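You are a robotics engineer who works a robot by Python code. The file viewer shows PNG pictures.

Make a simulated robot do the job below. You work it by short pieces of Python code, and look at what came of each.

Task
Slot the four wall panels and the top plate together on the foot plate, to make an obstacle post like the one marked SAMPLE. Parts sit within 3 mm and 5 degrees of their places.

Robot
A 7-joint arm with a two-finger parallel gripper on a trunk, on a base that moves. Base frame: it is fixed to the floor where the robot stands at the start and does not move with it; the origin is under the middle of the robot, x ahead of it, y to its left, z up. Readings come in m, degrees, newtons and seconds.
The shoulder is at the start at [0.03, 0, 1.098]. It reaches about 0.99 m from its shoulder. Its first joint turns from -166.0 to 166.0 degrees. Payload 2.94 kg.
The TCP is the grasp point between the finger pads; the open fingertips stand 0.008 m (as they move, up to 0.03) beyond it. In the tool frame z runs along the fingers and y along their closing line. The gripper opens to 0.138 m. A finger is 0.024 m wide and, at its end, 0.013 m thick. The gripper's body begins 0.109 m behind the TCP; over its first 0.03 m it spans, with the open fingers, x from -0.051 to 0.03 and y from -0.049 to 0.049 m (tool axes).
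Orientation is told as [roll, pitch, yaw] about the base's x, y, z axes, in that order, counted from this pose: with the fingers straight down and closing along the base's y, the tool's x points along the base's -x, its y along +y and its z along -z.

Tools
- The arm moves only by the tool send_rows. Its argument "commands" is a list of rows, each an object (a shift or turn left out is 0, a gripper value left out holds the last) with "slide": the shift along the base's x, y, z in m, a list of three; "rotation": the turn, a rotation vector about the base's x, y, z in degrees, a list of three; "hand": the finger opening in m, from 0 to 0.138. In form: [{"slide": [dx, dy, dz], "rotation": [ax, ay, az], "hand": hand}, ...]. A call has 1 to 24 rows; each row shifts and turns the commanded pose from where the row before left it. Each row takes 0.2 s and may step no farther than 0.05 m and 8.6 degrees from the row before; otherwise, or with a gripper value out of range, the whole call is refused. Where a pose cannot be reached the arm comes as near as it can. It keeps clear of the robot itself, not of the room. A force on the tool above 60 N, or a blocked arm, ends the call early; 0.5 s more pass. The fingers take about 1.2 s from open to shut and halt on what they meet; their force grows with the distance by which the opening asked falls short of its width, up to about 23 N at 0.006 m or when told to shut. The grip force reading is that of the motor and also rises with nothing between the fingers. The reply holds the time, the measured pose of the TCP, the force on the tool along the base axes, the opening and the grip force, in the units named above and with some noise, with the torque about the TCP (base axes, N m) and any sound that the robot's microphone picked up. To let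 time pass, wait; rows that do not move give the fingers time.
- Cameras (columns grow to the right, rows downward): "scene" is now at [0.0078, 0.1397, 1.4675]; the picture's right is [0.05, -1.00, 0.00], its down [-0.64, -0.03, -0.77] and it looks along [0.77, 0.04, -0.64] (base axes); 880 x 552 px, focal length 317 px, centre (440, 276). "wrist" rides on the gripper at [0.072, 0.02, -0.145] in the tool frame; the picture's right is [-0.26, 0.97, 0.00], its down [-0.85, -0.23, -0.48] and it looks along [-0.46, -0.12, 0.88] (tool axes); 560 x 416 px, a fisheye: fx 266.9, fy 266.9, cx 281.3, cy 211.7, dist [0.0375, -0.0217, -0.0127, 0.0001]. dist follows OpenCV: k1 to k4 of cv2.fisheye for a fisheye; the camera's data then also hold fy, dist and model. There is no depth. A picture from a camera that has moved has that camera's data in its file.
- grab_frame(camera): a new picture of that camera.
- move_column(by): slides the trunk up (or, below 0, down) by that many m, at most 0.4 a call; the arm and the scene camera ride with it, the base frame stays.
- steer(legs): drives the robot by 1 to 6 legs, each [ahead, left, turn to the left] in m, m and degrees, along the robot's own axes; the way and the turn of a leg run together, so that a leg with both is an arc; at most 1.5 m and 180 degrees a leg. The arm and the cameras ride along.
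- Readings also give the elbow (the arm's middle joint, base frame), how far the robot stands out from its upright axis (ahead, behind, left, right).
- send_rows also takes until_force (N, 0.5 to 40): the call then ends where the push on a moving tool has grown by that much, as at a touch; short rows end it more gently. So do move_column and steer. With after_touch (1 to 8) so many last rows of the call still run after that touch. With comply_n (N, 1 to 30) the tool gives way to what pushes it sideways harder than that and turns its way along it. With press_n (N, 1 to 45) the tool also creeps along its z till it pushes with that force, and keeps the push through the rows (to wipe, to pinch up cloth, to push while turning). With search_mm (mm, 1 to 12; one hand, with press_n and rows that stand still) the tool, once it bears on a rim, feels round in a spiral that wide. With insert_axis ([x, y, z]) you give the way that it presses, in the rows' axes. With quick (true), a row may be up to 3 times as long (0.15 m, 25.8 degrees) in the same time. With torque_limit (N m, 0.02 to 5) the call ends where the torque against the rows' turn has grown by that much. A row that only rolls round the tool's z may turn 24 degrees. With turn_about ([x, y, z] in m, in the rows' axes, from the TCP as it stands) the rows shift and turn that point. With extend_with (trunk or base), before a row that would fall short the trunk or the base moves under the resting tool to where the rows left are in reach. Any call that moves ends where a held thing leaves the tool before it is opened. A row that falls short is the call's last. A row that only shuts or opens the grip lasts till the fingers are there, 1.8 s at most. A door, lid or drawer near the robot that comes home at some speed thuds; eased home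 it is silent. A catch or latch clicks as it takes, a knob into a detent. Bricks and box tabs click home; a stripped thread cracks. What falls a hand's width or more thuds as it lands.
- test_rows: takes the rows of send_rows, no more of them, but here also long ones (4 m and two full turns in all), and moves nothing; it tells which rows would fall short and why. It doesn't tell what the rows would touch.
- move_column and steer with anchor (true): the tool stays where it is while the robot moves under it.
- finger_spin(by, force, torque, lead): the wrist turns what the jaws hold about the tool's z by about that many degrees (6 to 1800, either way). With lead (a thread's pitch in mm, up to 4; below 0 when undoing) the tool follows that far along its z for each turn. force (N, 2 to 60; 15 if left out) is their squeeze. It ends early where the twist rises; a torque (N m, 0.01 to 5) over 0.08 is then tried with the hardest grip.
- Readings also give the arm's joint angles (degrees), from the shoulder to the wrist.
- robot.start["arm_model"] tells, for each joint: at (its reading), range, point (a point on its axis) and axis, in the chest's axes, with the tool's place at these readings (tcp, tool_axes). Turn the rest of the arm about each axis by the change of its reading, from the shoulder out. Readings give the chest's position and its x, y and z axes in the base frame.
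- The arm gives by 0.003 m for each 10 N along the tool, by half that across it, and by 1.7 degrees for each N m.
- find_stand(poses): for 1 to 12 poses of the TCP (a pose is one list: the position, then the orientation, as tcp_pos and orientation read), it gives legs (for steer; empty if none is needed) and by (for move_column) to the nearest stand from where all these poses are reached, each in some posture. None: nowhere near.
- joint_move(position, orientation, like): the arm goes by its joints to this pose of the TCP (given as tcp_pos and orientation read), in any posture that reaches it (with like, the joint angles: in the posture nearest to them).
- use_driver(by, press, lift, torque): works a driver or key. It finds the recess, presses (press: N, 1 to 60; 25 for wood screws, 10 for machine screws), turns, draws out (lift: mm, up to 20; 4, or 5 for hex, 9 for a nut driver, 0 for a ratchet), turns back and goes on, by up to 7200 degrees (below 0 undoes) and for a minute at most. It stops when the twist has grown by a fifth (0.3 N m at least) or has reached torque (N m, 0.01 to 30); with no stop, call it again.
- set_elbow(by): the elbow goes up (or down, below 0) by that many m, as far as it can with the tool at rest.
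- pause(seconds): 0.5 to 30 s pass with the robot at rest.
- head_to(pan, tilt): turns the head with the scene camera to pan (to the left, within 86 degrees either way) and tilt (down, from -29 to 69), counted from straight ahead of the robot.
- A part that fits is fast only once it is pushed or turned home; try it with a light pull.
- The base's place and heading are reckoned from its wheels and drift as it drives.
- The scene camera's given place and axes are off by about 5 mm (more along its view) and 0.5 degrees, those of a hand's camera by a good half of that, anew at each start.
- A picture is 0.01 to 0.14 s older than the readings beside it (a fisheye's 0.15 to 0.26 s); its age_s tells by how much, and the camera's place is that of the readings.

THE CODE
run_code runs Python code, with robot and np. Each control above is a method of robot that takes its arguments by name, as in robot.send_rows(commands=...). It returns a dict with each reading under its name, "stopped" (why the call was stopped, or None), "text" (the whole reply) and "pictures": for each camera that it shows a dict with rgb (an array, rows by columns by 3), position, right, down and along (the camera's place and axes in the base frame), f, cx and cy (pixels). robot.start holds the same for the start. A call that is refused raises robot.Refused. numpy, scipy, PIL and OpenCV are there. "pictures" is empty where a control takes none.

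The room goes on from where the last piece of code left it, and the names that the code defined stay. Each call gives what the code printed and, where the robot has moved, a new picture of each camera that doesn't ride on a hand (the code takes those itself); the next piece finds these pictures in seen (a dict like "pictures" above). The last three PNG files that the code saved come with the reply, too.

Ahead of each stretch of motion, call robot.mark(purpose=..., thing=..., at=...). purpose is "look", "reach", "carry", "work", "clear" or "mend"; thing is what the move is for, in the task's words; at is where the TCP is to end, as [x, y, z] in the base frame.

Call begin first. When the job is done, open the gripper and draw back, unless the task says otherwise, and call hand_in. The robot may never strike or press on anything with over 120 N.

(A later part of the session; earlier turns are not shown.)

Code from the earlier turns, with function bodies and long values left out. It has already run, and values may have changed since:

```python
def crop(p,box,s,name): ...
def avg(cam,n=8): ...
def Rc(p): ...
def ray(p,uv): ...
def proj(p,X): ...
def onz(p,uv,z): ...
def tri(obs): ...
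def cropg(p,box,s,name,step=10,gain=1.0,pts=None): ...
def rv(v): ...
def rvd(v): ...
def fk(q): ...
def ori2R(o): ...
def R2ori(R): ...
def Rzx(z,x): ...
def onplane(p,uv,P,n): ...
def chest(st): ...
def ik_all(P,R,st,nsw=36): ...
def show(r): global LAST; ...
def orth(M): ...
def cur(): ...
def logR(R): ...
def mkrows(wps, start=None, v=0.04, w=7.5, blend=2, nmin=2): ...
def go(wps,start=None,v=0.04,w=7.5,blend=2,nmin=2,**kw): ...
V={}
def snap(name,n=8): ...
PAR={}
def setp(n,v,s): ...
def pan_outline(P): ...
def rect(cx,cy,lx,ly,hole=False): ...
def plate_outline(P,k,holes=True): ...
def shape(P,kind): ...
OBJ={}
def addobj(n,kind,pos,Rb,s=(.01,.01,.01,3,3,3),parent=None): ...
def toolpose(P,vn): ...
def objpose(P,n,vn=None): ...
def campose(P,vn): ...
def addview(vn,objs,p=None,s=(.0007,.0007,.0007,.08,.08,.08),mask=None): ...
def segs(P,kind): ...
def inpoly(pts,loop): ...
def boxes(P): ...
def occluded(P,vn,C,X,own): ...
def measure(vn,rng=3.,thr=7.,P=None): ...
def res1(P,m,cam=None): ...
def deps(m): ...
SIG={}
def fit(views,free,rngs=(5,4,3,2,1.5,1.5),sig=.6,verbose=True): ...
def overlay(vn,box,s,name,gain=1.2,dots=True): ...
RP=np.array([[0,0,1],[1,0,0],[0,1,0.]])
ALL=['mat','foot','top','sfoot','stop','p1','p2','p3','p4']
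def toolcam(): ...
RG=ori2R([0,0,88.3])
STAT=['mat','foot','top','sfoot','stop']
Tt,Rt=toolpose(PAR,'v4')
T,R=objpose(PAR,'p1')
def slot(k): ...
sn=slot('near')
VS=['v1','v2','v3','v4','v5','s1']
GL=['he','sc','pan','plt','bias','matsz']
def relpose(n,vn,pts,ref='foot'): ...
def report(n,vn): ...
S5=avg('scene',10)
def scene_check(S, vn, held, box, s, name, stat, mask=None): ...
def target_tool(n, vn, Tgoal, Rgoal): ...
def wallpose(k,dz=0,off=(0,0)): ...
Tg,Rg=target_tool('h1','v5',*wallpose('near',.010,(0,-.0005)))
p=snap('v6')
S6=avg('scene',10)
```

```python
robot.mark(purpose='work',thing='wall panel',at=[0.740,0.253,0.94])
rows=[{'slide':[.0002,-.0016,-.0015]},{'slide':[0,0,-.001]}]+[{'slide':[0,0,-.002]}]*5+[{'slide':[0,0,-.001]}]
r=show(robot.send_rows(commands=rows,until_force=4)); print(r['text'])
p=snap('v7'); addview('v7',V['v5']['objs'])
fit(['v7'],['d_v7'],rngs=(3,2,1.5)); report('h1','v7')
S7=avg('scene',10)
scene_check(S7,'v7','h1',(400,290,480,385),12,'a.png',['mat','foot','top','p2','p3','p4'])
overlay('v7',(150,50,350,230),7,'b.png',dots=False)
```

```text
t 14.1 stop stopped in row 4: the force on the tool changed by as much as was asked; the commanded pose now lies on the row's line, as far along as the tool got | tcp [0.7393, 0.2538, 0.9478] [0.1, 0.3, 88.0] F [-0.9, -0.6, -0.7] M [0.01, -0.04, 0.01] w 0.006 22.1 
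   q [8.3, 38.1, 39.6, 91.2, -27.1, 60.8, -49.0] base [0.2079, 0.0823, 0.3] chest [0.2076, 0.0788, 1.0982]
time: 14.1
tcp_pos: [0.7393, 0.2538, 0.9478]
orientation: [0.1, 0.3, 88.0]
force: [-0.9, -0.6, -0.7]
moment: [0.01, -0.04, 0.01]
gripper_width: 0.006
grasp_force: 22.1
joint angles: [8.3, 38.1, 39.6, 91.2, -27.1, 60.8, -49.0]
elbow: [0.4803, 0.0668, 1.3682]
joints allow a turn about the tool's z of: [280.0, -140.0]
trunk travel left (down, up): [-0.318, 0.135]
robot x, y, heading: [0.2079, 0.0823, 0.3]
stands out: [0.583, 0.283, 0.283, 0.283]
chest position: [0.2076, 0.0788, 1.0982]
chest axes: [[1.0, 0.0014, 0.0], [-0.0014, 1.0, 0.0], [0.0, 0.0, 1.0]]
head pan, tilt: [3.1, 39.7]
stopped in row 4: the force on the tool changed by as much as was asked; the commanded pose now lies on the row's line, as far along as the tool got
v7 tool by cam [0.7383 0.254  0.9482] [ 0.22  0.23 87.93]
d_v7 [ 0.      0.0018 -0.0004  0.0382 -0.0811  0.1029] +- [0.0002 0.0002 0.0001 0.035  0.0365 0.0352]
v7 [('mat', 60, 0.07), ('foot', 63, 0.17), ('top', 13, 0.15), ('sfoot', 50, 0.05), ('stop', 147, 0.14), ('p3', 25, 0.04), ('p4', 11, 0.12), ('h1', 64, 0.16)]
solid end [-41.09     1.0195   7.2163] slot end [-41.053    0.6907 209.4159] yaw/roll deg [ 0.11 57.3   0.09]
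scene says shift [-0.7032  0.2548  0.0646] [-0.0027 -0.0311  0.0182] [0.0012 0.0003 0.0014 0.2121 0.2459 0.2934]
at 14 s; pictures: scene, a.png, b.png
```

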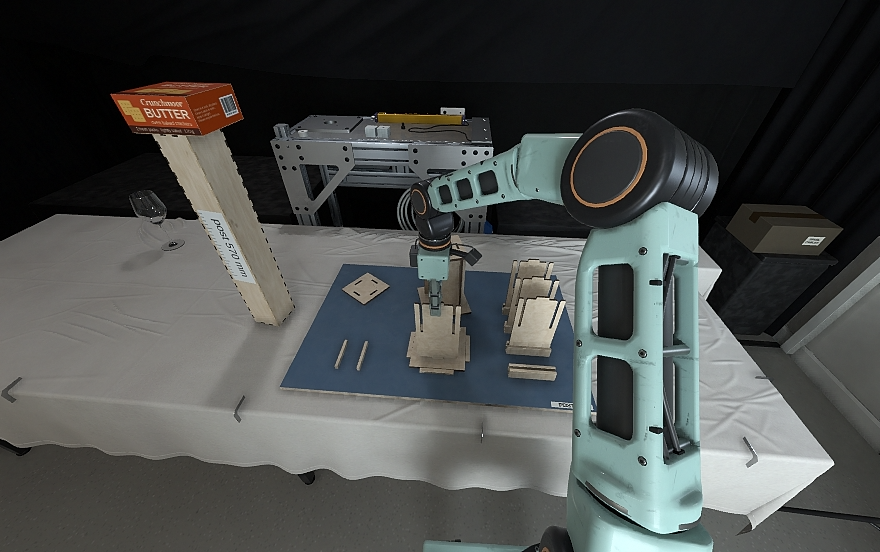

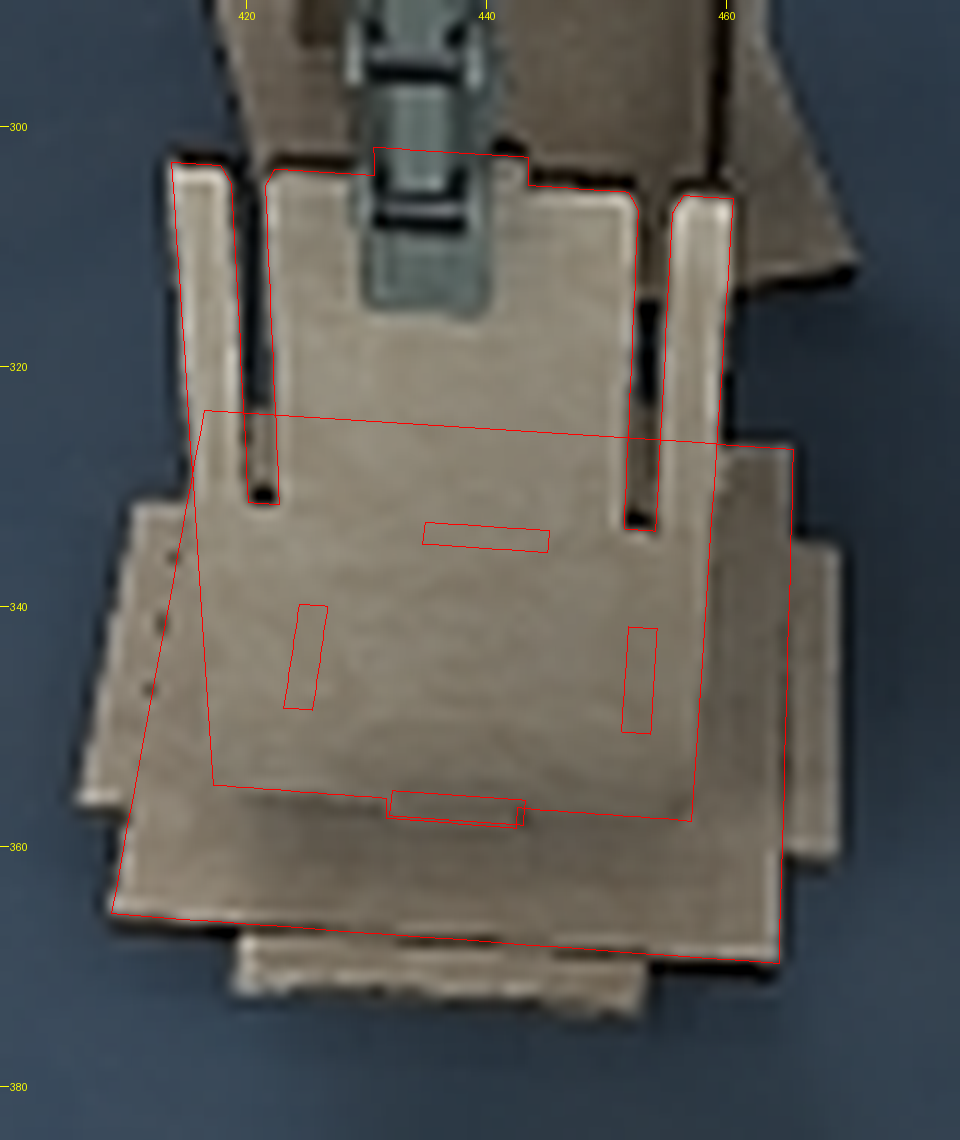

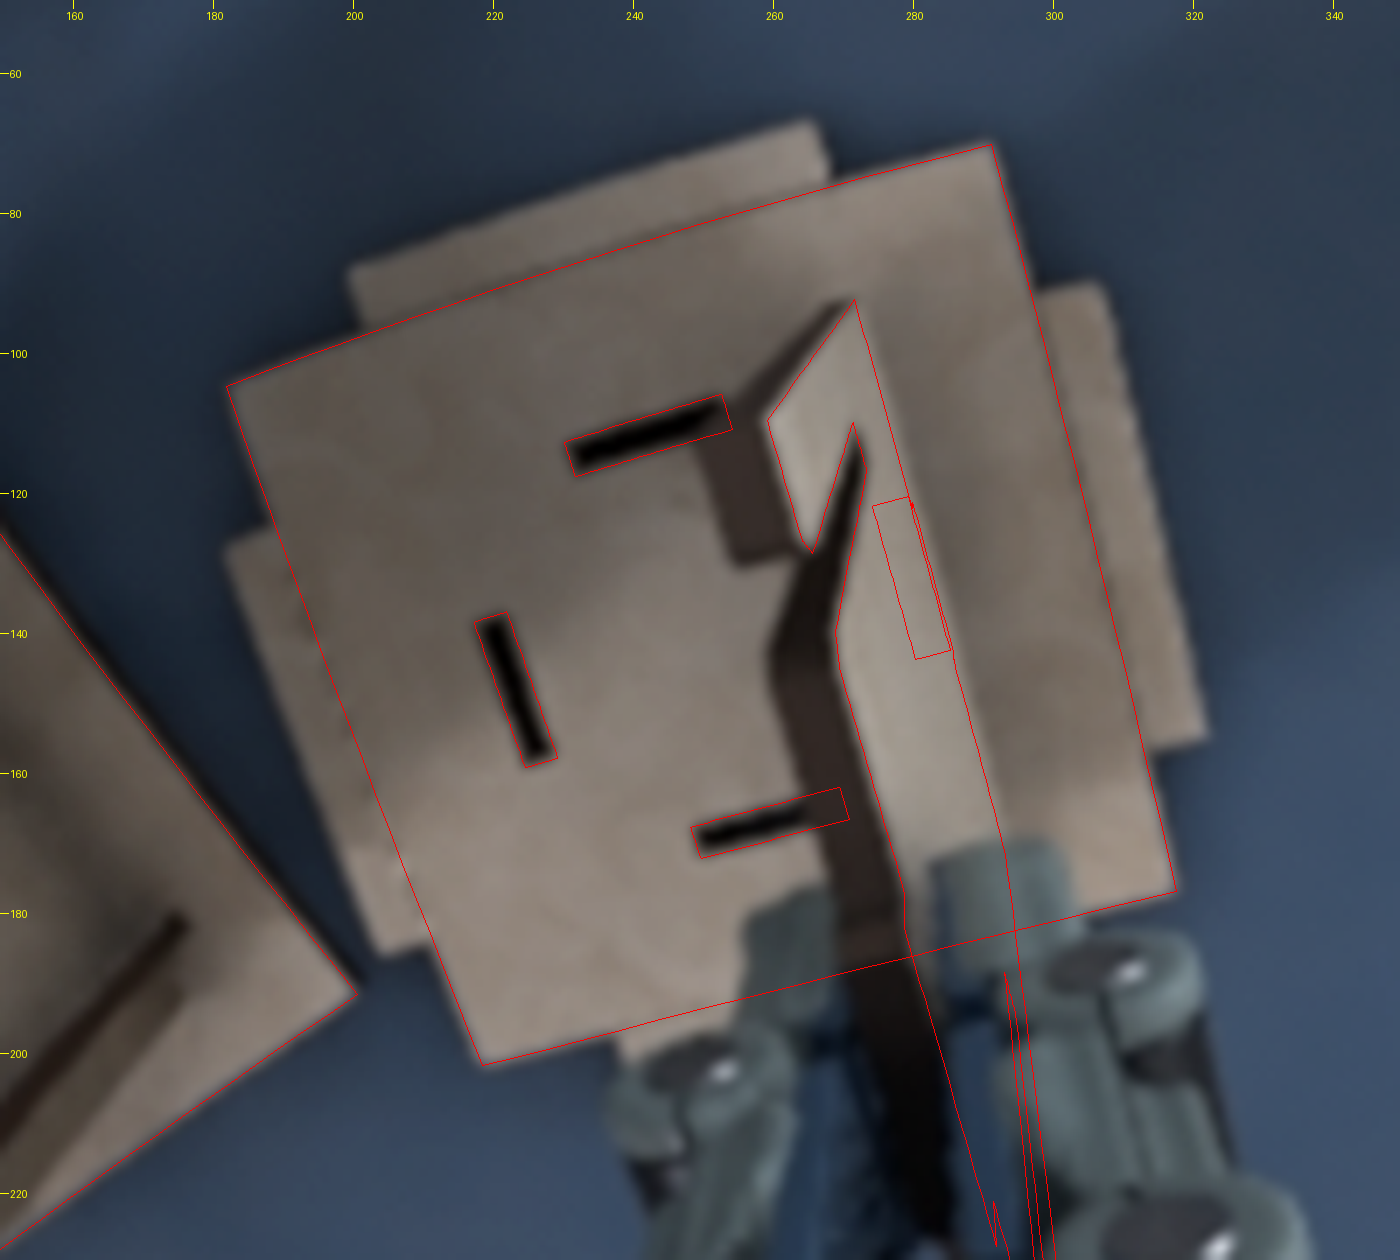

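```python
rows=[{'slide':[.0011,-.0013,.0002]},{'slide':[0,0,-.0003]}]+[{'slide':[0,0,-.001]}]*2+[{'slide':[0,0,-.002]}]*3
r=show(robot.send_rows(commands=rows,until_force=5))
p=snap('v8'); addview('v8',V['v5']['objs'])
fit(['v8'],['d_v8'],rngs=(3,2,1.5)); report('h1','v8')
overlay('v8',(150,50,350,230),7,'b.png',dots=False)
print(r['text'])
```

```text
t 15.7 stop stopped in row 6: the force on the tool changed by as much as was asked; the commanded pose now lies on the row's line, as far along as the tool got | tcp [0.7393, 0.2529, 0.9472] [0.2, 0.3, 88.0] F [-0.6, -0.1, 0.5] M [0.04, 0.02, 0.0] w 0.006 22.2 
   q [8.4, 38.1, 39.6, 91.2, -27.0, 60.8, -49.3] base [0.2079, 0.0823, 0.3] chest [0.2076, 0.0789, 1.0982]
v8 tool by cam [0.7384 0.2523 0.9469] [ 0.21  0.37 87.96]
d_v8 [ 0.0001  0.001  -0.      0.1094 -0.0265  0.0746] +- [0.0002 0.0002 0.0001 0.0358 0.0356 0.0351]
v8 [('mat', 58, 0.07), ('foot', 64, 0.14), ('top', 12, 0.15), ('sfoot', 49, 0.07), ('stop', 150, 0.15), ('p3', 28, 0.06), ('p4', 11, 0.1), ('h1', 65, 0.3)]
solid end [-41.2651  -1.0295   6.6158] slot end [-40.8645  -1.3615 208.815 ] yaw/roll deg [ 0.13 57.3   0.09]
time: 15.7
tcp_pos: [0.7393, 0.2529, 0.9472]
orientation: [0.2, 0.3, 88.0]
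force: [-0.6, -0.1, 0.5]
moment: [0.04, 0.02, 0.0]
gripper_width: 0.006
grasp_force: 22.2
joint angles: [8.4, 38.1, 39.6, 91.2, -27.0, 60.8, -49.3]
elbow: [0.4835, 0.0671, 1.3639]
joints allow a turn about the tool's z of: [280.0, -140.0]
trunk travel left (down, up): [-0.318, 0.135]
robot x, y, heading: [0.2079, 0.0823, 0.3]
stands out: [0.584, 0.283, 0.283, 0.283]
chest position: [0.2076, 0.0789, 1.0982]
chest axes: [[1.0, 0.0014, -0.0001], [-0.0014, 1.0, -0.0001], [0.0001, 0.0001, 1.0]]
head pan, tilt: [3.1, 39.7]
stopped in row 6: the force on the tool changed by as much as was asked; the commanded pose now lies on the row's line, as far along as the tool got
at 16 s; pictures: scene, b.png
```

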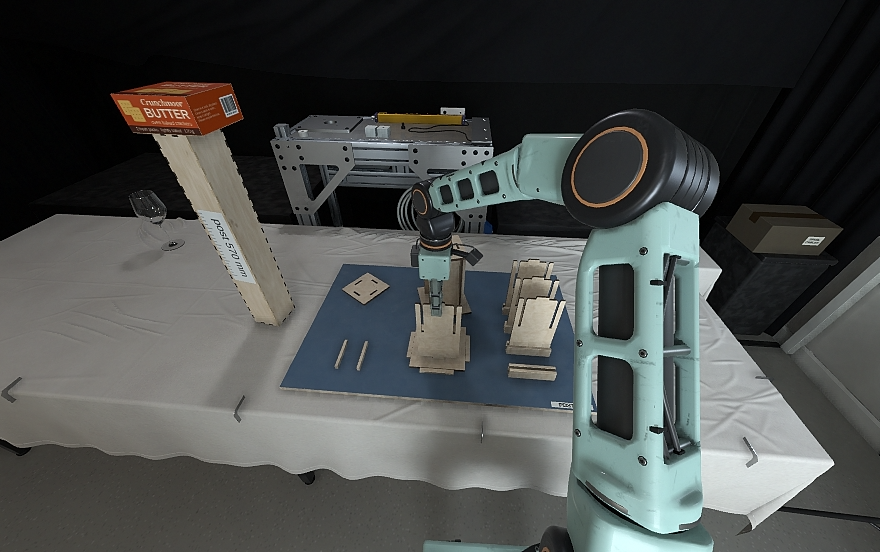

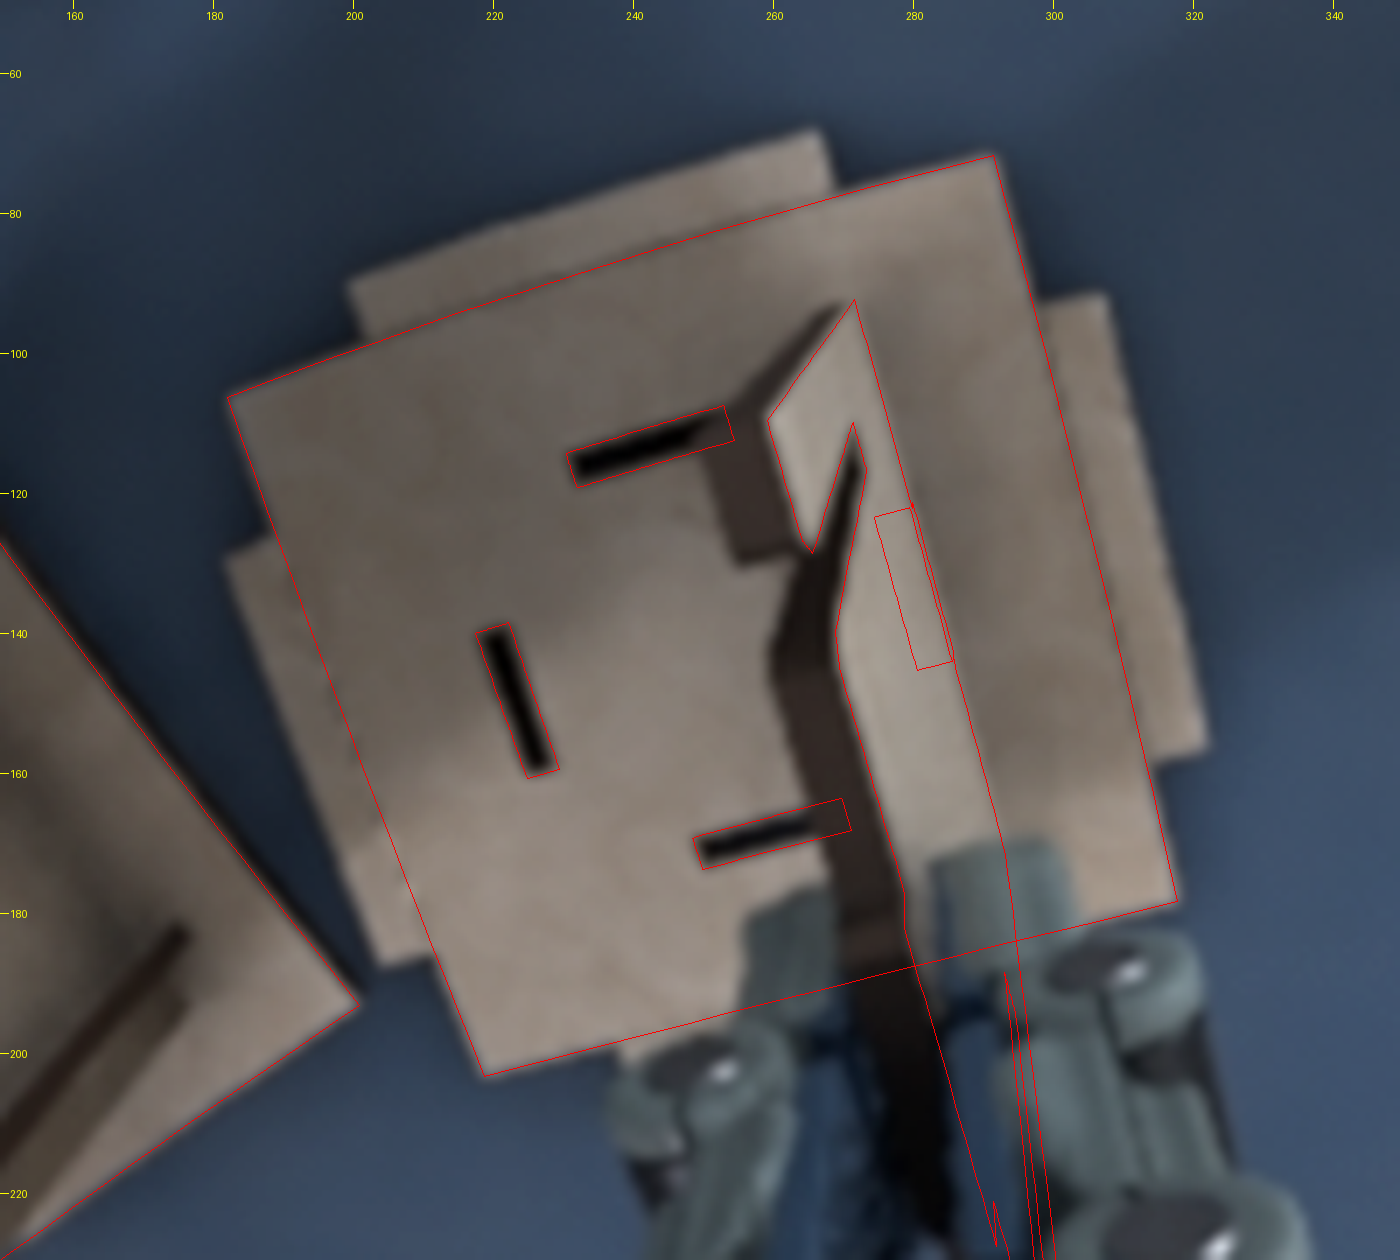

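```python
def refit_held(vn,old,new,s=(.001,.0005,.001,.5,.7,.5)):
    x=PAR[old]; addobj(new,OBJ[old]['kind'],x[:3],rvd(x[3:])@OBJ[old]['Rb'],s,parent=OBJ[old]['parent'])
    V[vn]['objs']=[new if o==old else o for o in V[vn]['objs']]
    fit([vn],[new,'d_'+vn],rngs=(3,2,1.5,1.5),verbose=False); print(new,(PAR[new][:3]-x[:3])*1000,PAR[new][3:])
refit_held('v8','h1','h1b'); report('h1b','v8')
rows=[{'slide':[.0004,.0001,0]}]*5+[{}]*3
r=show(robot.send_rows(commands=rows,press_n=2)); print(r['text'][-400:])
p=snap('v9'); addview('v9',V['v5']['objs'])
refit_held('v9','h1','h1c'); report('h1c','v9')
overlay('v9',(150,50,350,230),7,'b.png',dots=False)
```

```text
h1b [ 0.1186 -0.1058  0.0206] [ 0.1834 -0.0863 -0.0918]
solid end [-40.8367  -0.9965   6.5954] slot end [-41.0823  -1.6323 208.7941] yaw/roll deg [ 0.03 57.3   0.18]
t 17.6 stop None | tcp [0.7416, 0.2521, 0.9435] [0.2, 0.2, 88.0] F [-0.6, 0.0, -0.4] M [0.06, -0.03, -0.01] w 0.006 22.4 
   q [8.3, 38.7, 39.3, 91.0, -27.3, 60.5, -49.3] base [0.2079, 0.0823, 0.3] chest [0.2076, 0.0788, 1.0982]
8.3, 38.7, 39.3, 91.0, -27.3, 60.5, -49.3]
elbow: [0.485, 0.063, 1.364]
joints allow a turn about the tool's z of: [280.0, -140.0]
trunk travel left (down, up): [-0.318, 0.135]
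robot x, y, heading: [0.2079, 0.0823, 0.3]
stands out: [0.586, 0.283, 0.283, 0.283]
chest position: [0.2076, 0.0788, 1.0982]
chest axes: [[1.0, 0.0014, 0.0], [-0.0014, 1.0, 0.0], [0.0, 0.0, 1.0]]
head pan, tilt: [3.1, 39.7]
v9 tool by cam [0.7409 0.2537 0.9422] [ 0.28  0.16 88.07]
h1c [0.0352 0.4039 0.0686] [-0.2218 -0.1103 -0.0618]
solid end [-39.2118  -0.5627   2.8224] slot end [-37.7994  -1.5304 205.0151] yaw/roll deg [ 0.05 57.3   0.27]
at 18 s; pictures: scene, b.png
```

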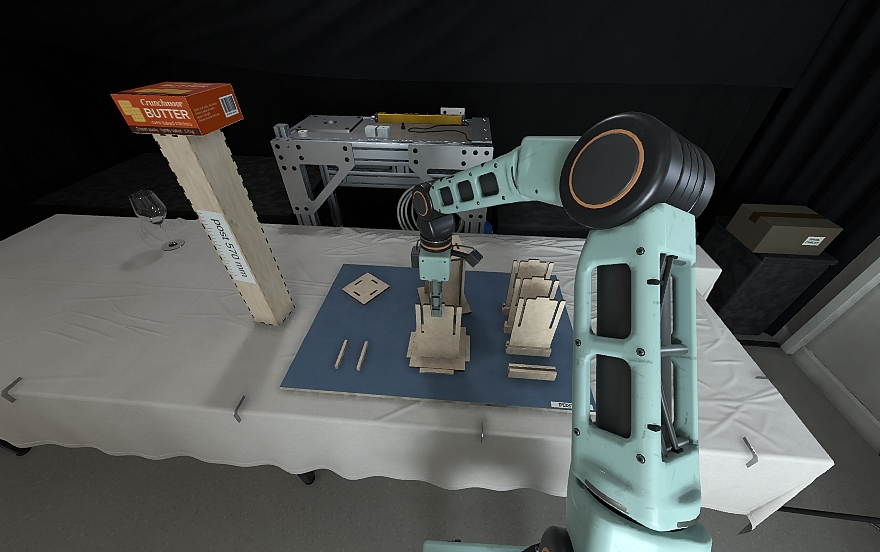

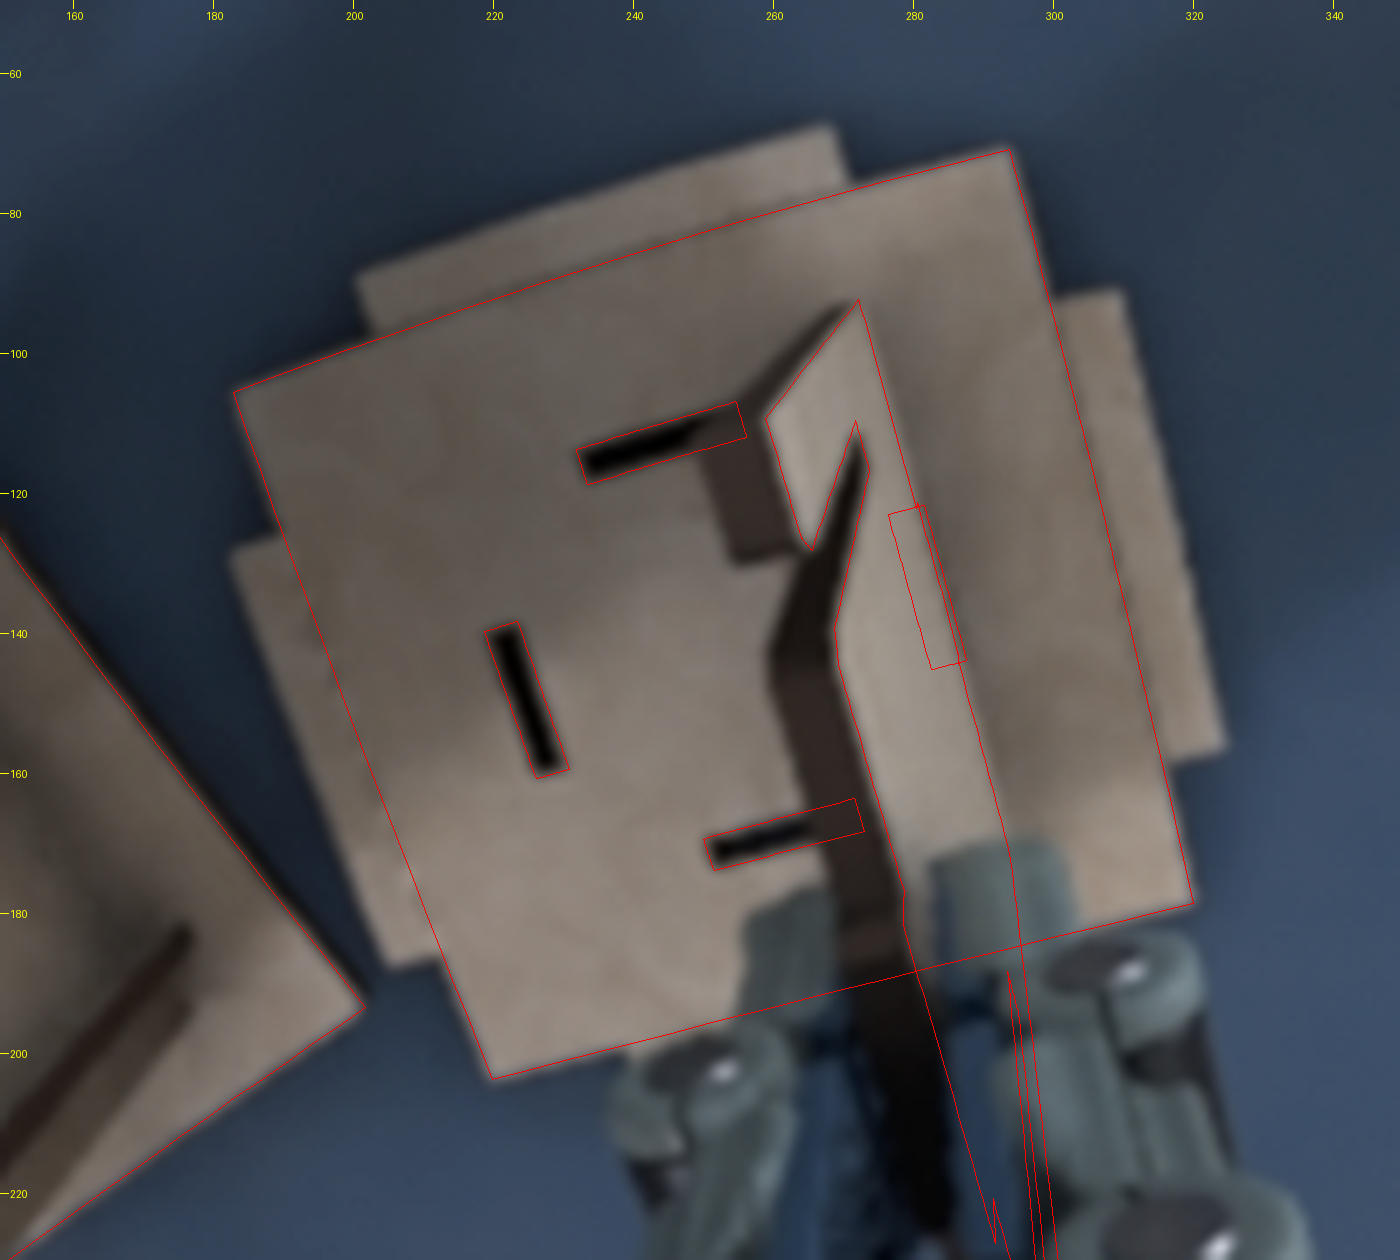

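```python
rows=[{'slide':[-.0009,.0005,0]}]*2+[{}]*4
r=show(robot.send_rows(commands=rows,press_n=10)); print(r['text'])
p=snap('v10'); addview('v10',V['v5']['objs'])
refit_held('v10','h1','h1d'); report('h1d','v10')
overlay('v10',(150,50,350,230),7,'b.png',dots=False)
```

```text
t 19.0 stop None | tcp [0.7409, 0.2529, 0.9384] [-0.3, 0.4, 87.9] F [0.7, -1.2, 9.3] M [-0.04, 0.03, 0.03] w 0.006 22.5 
   q [7.9, 38.6, 39.0, 91.7, -27.7, 59.6, -48.6] base [0.2079, 0.0823, 0.3] chest [0.2063, 0.0796, 1.0979]
time: 19.0
tcp_pos: [0.7409, 0.2529, 0.9384]
orientation: [-0.3, 0.4, 87.9]
force: [0.7, -1.2, 9.3]
mean force: [0.04, -0.19, 9.18]
moment: [-0.04, 0.03, 0.03]
gripper_width: 0.006
grasp_force: 22.5
joint angles: [7.9, 38.6, 39.0, 91.7, -27.7, 59.6, -48.6]
elbow: [0.4842, 0.0693, 1.3621]
joints allow a turn about the tool's z of: [280.0, -140.0]
trunk travel left (down, up): [-0.318, 0.135]
robot x, y, heading: [0.2079, 0.0823, 0.3]
stands out: [0.583, 0.283, 0.283, 0.283]
chest position: [0.2063, 0.0796, 1.0979]
chest axes: [[1.0, 0.0014, 0.001], [-0.0014, 1.0, 0.0003], [-0.001, -0.0003, 1.0]]
head pan, tilt: [3.1, 39.7]
v10 tool by cam [0.7396 0.2517 0.9393] [-0.32  0.5  88.03]
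h1d [-0.1048  0.2277 -0.1302] [-0.1464 -0.1268 -0.0824]
solid end [-39.2177  -0.2868  -0.5553] slot end [-39.7684  -0.631  201.6435] yaw/roll deg [ 0.05 57.3   0.1 ]
at 19 s; pictures: scene, b.png
```

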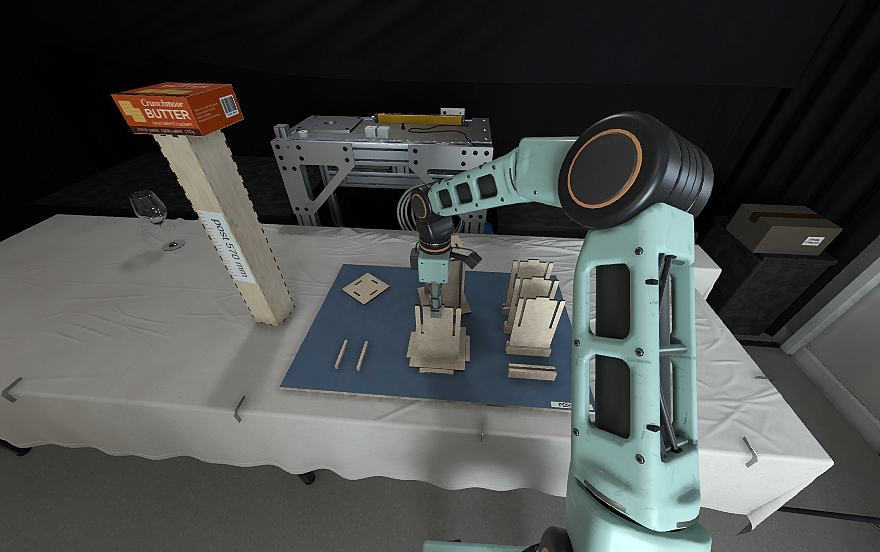

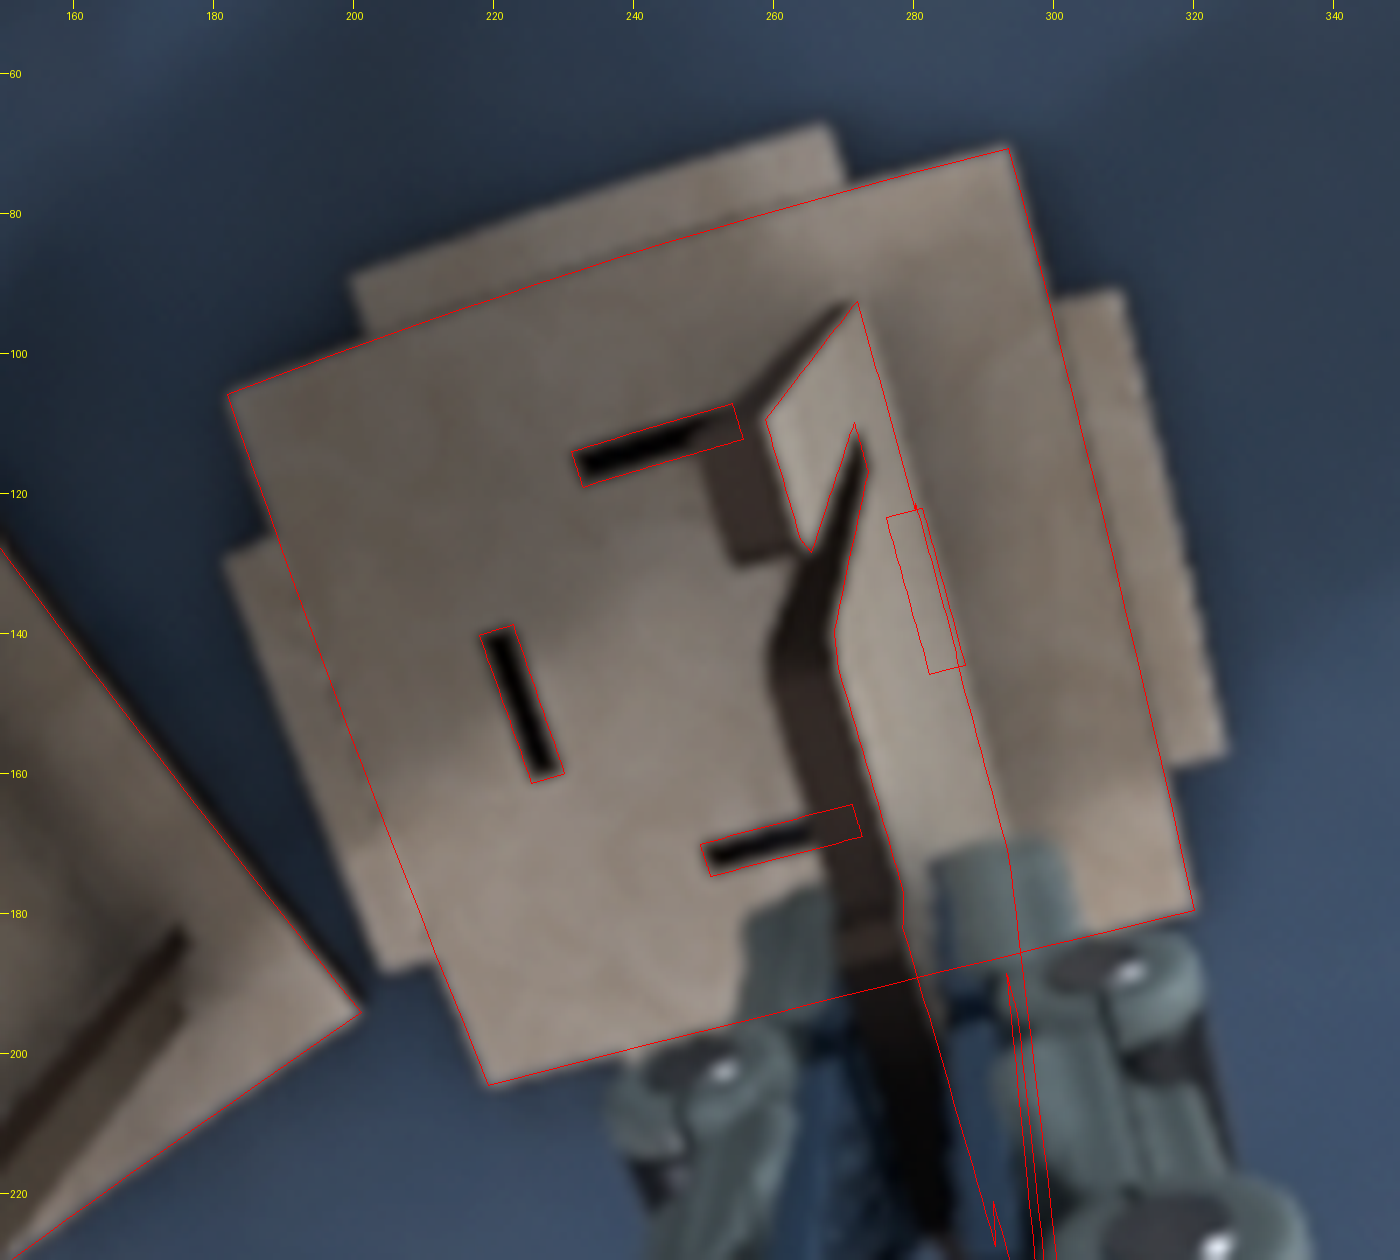

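```python
robot.mark(purpose='clear',thing='wall panel',at=[0.740,0.253,0.99])
r=show(robot.send_rows(commands=[{'slide':[0,0,.002]},{'hand':0.024}]))
T,R=objpose(PAR,'p3'); top=T+R@[0,.1,0]; print(top)
robot.mark(purpose='reach',thing='wall panel',at=[top[0],top[1],0.941])
c=cur()[0]
r=go([([c[0],c[1],0.998],RG,None),([top[0]-.005,top[1]+.015,0.995],RG,0.03),([top[0],top[1],0.982],RG,0.03)],v=.028)
p=snap('v11')
T,R=wallpose('near'); addobj('wn','pan',T,R,(.001,.001,.001,.3,1.5,1))
addview('v11',STAT+['p2','p3','p4','wn'])
fit(['v11'],['d_v11','wn'],rngs=(4,3,2,1.5)); report('wn','v11')
overlay('v11',(100,40,500,360),4,'a.png',dots=False)
```

```text
t 19.9 stop None | tcp [0.7402, 0.2522, 0.9367] [0.0, 0.4, 87.9] F [0.0, -0.2, 0.6] M [-0.05, 0.03, 0.01] w 0.0237 0.1 
   q [7.9, 38.9, 38.9, 91.6, -27.6, 59.7, -48.7] base [0.2079, 0.0823, 0.3] chest [0.2067, 0.0794, 1.0985]
[ 0.852  -0.0018  0.9363]
t 23.8 stop None | tcp [0.854, -0.0022, 0.9851] [-0.1, 0.0, 88.4] F [-1.2, 0.0, 0.6] M [-0.01, 0.01, -0.01] w 0.0299 0.0 
   q [26.0, 49.3, 36.5, 62.7, -27.6, 75.9, -81.4] base [0.2079, 0.0823, 0.3] chest [0.2067, 0.0795, 1.0984]
v11 tool by cam [ 0.8542 -0.0016  0.9846] [ 0.02 -0.05 88.39]
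d_v11 [ 0.0002  0.0002  0.0001  0.0691 -0.1055  0.1066] +- [0.0001 0.0001 0.0001 0.0336 0.0265 0.0293]
wn [ 0.7393  0.2524  0.836  -0.0033  0.1417 -0.217 ] +- [0.0009 0.001  0.001  0.2994 0.8175 0.905 ]
v11 [('mat', 122, 0.09), ('foot', 4, 0.07), ('sfoot', 29, 0.08), ('p2', 144, 0.11), ('p3', 64, 0.22), ('p4', 96, 0.1), ('wn', 8, 0.12)]
solid end [-40.6447  -0.1217   0.0008] slot end [-40.1453  -0.0952 202.2   ] yaw/roll deg [ 0.22 57.3  -0.01]
at 24 s; pictures: scene, a.png
```

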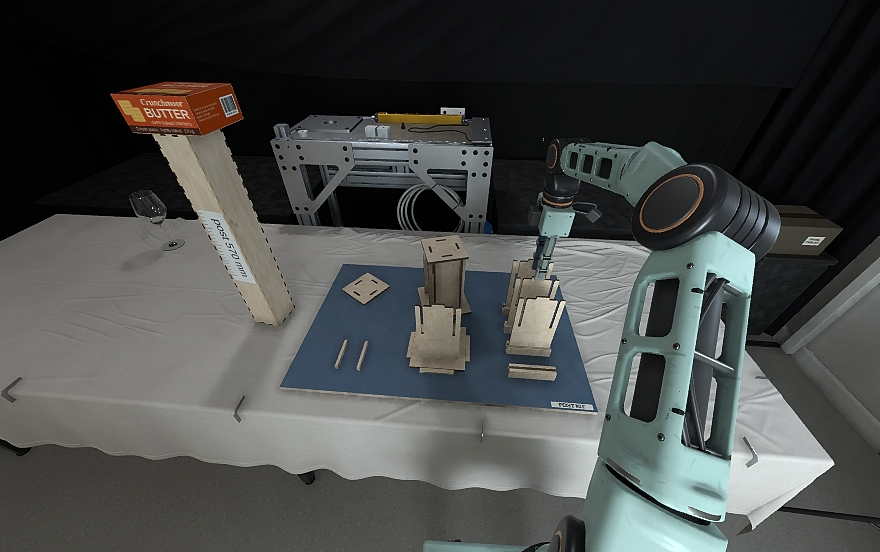

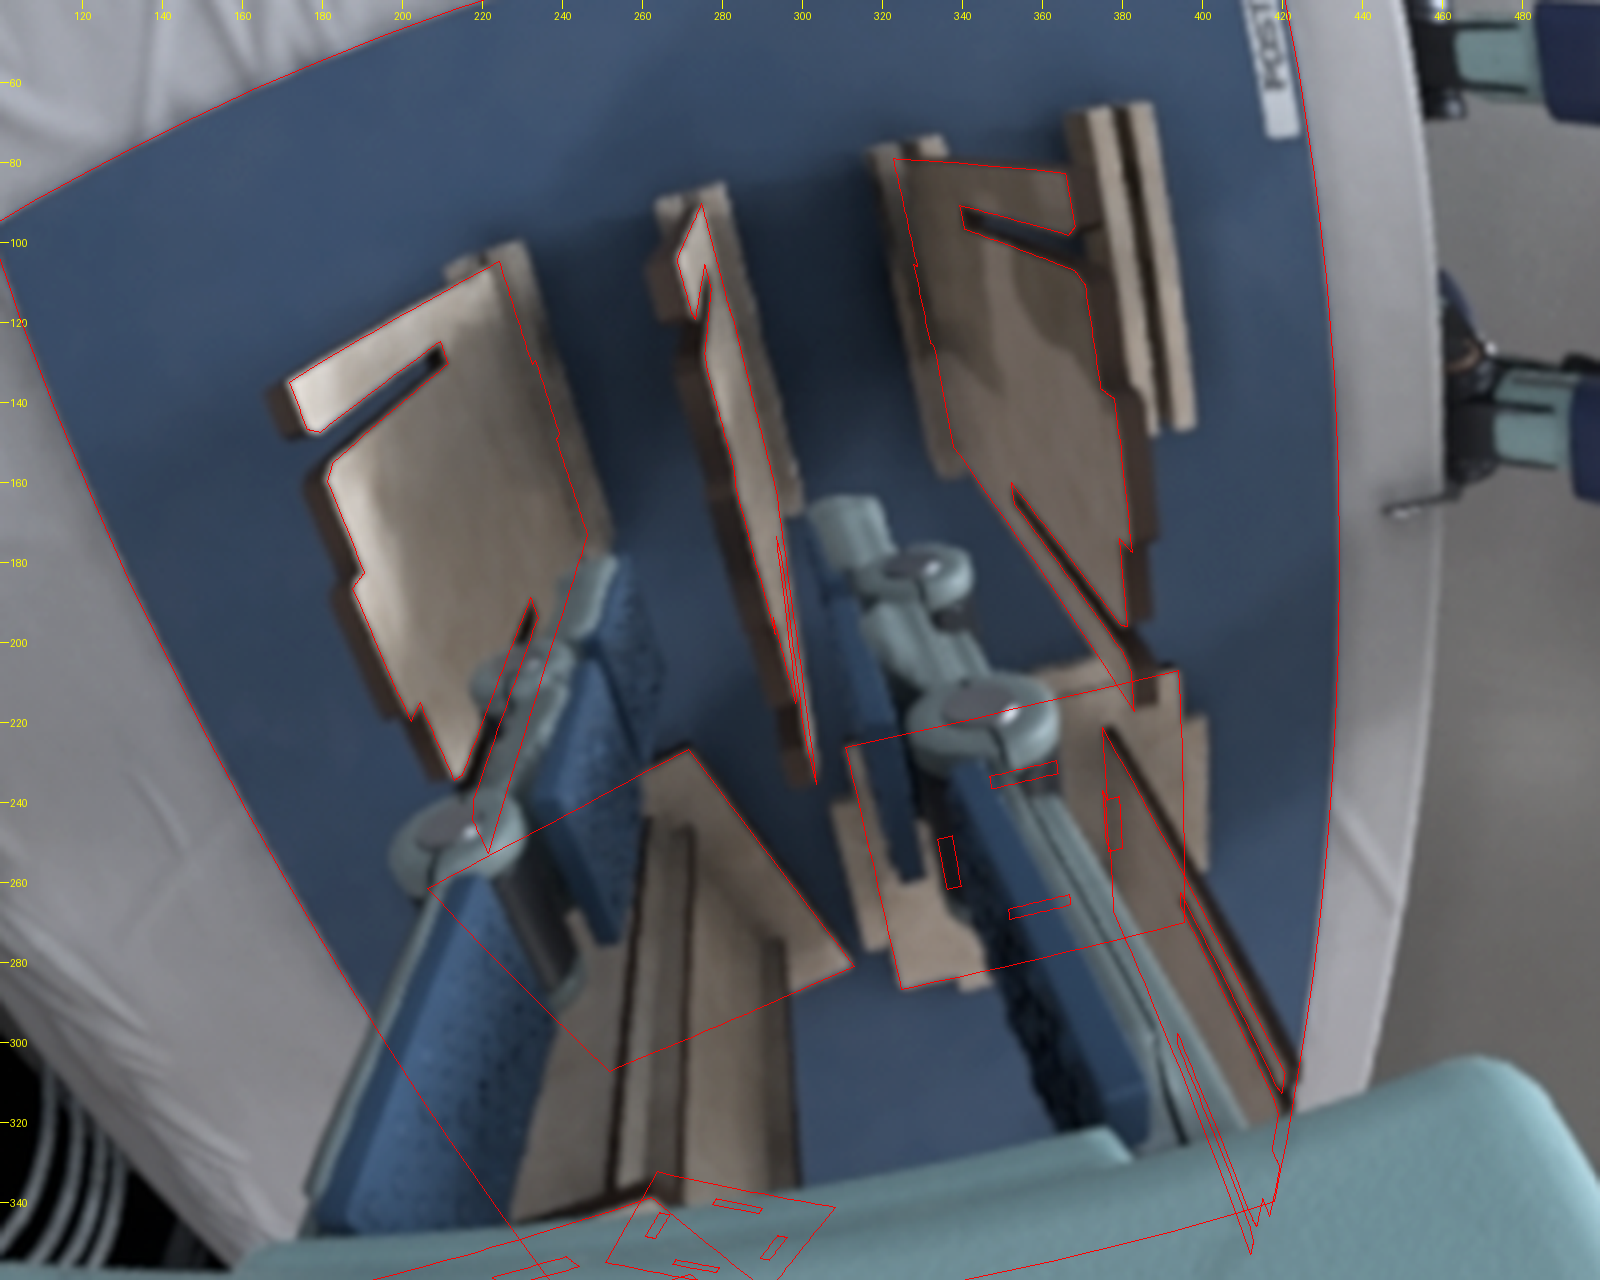

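```python
G=np.array([top[0],top[1],0.941])
r=go([(G,RG,0.02)],start=toolpose(PAR,'v11'),v=.02)
r=show(robot.send_rows(commands=[{'hand':0.0}]))
p=snap('v12'); addview('v12',STAT+['p2','p4','wn','h3'])
Tt,Rt=toolpose(PAR,'v12'); T,R=objpose(PAR,'p3')
addobj('h3','pan',Rt.T@(T-Tt),Rt.T@R,(.002,.002,.002,1,1,1),parent='tool')
fit(['v12'],['d_v12','h3'],rngs=(4,3,2,1.5))
assert 0.004<r['gripper_width']<0.008
sn=slot('far'); c=toolpose(PAR,'v12')[0]
Tg,Rg=target_tool('h3','v12',*wallpose('far',.013)); print(Tg,R2ori(Rg))
robot.mark(purpose='carry',thing='wall panel',at=[sn[0],sn[1],0.94])
r=go([([c[0],c[1],0.995],None,None),([Tg[0],Tg[1]-.03,0.988],Rg,None),(Tg+[0,0,.012],Rg,None),(Tg,Rg,None)],start=toolpose(PAR,'v12'),v=.022)
p=snap('v13'); addview('v13',STAT+['p2','p4','wn','h3'])
fit(['v12','v13'],['h3','d_v12','d_v13','wn'],rngs=(4,3,2),verbose=False)
VS=['v1','v2','v3','v4','v5','v6','v11','v12','v13','s1']
M=fit(VS,GL+['d_'+v for v in VS]+ALL+['h1','h3','wn'],rngs=(2,1.5,1.5),verbose=False)
for n in GL+['foot','h3']+['d_'+v for v in VS]: print(n,PAR[n])
report('h3','v13'); report('wn','v13')
overlay('v13',(180,50,430,260),6,'a.png',dots=False)
```

```text
t 25.1 stop None | tcp [0.8509, -0.0001, 0.9385] [0.0, 0.0, 87.8] F [-0.9, 0.1, -0.5] M [0.01, 0.0, 0.01] w 0.0197 0.0 
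   q [26.1, 51.1, 35.2, 67.1, -28.4, 70.1, -79.7] base [0.2079, 0.0823, 0.3] chest [0.2066, 0.0794, 1.0984]
t 25.8 stop None | tcp [0.8511, -0.0002, 0.9383] [0.0, 0.0, 87.9] F [1.1, -0.2, 0.3] M [-0.01, -0.05, -0.01] w 0.0058 22.5 
   q [26.1, 51.1, 35.2, 67.1, -28.4, 70.1, -79.7] base [0.2079, 0.0823, 0.3] chest [0.2067, 0.0794, 1.0984]
v12 tool by cam [ 0.8515 -0.0002  0.939 ] [ 0.07  0.04 87.87]
d_v12 [ 0.0009  0.0014  0.0005  0.0809 -0.0944  0.1023] +- [0.     0.0001 0.0001 0.0326 0.0252 0.0248]
h3 [ 0.003  -0.0003  0.1022  0.1715  0.0031 -0.0218] +- [0.0005 0.0005 0.0019 0.2952 0.2947 0.4068]
v12 [('mat', 109, 0.08), ('p2', 192, 0.1), ('p4', 168, 0.08), ('wn', 22, 0.12), ('h3', 38, 0.08)]
[0.8202 0.2529 0.9512] [ 0.2956 -0.0779 87.9857]
t 29.7 stop None | tcp [0.8191, 0.2523, 0.9502] [0.5, 0.1, 87.9] F [-0.5, 0.1, -0.5] M [0.01, 0.0, -0.05] w 0.0058 22.0 
   q [3.5, 49.0, 36.2, 69.7, -28.1, 70.4, -55.3] base [0.2079, 0.0823, 0.3] chest [0.2066, 0.0794, 1.0988]
v13 tool by cam [0.8196 0.2516 0.951 ] [ 0.43  0.12 87.9 ]
he [-0.0016 -0.0018  0.0039 -0.2145 -0.0295 -0.2301]
sc [-0.0027 -0.0028 -0.0075 -0.361   0.3837 -0.0158]
pan [0.1102 0.2017 0.0302 0.0077 0.0401 0.0067 0.0061]
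plt [0.1504 0.1167 0.0309 0.0069]
bias [0.2794 0.0514]
matsz [0.5216 0.8024]
foot [ 0.7798  0.2506  0.7326  0.0002 -0.0002 -0.3785]
h3 [ 0.0029 -0.0004  0.1023  0.2083  0.0088 -0.0122]
d_v1 [-0.0003  0.0011 -0.0011 -0.0554  0.0757  0.0519]
d_v2 [ 0.0004  0.0001  0.0002  0.018  -0.0525  0.0113]
d_v3 [-0.0004 -0.0021  0.0004 -0.0331  0.121  -0.1836]
d_v4 [ 0.0004  0.0003 -0.     -0.0097 -0.0291 -0.0243]
d_v5 [-0.     -0.0001 -0.0006 -0.0497  0.0611 -0.014 ]
d_v6 [-0.      0.0007  0.001   0.0044 -0.0317  0.0745]
d_v11 [-0.     -0.0004 -0.0002  0.0471 -0.0577  0.063 ]
d_v12 [ 0.0008  0.0008  0.0003  0.051  -0.0285  0.0785]
d_v13 [ 0.0002  0.0005 -0.0002  0.0221  0.0661 -0.0432]
d_s1 [-0.      0.      0.     -0.0003  0.0004 -0.0003]
solid end [38.8762 -0.201  11.7341] slot end [ 39.5729   0.4151 213.3884] yaw/roll deg [ 0.06 57.3  -0.18]
solid end [-40.6712  -0.5106  -0.615 ] slot end [-40.9962  -0.3778 201.0411] yaw/roll deg [-0.06 57.3  -0.04]
at 30 s; pictures: scene, a.png
```

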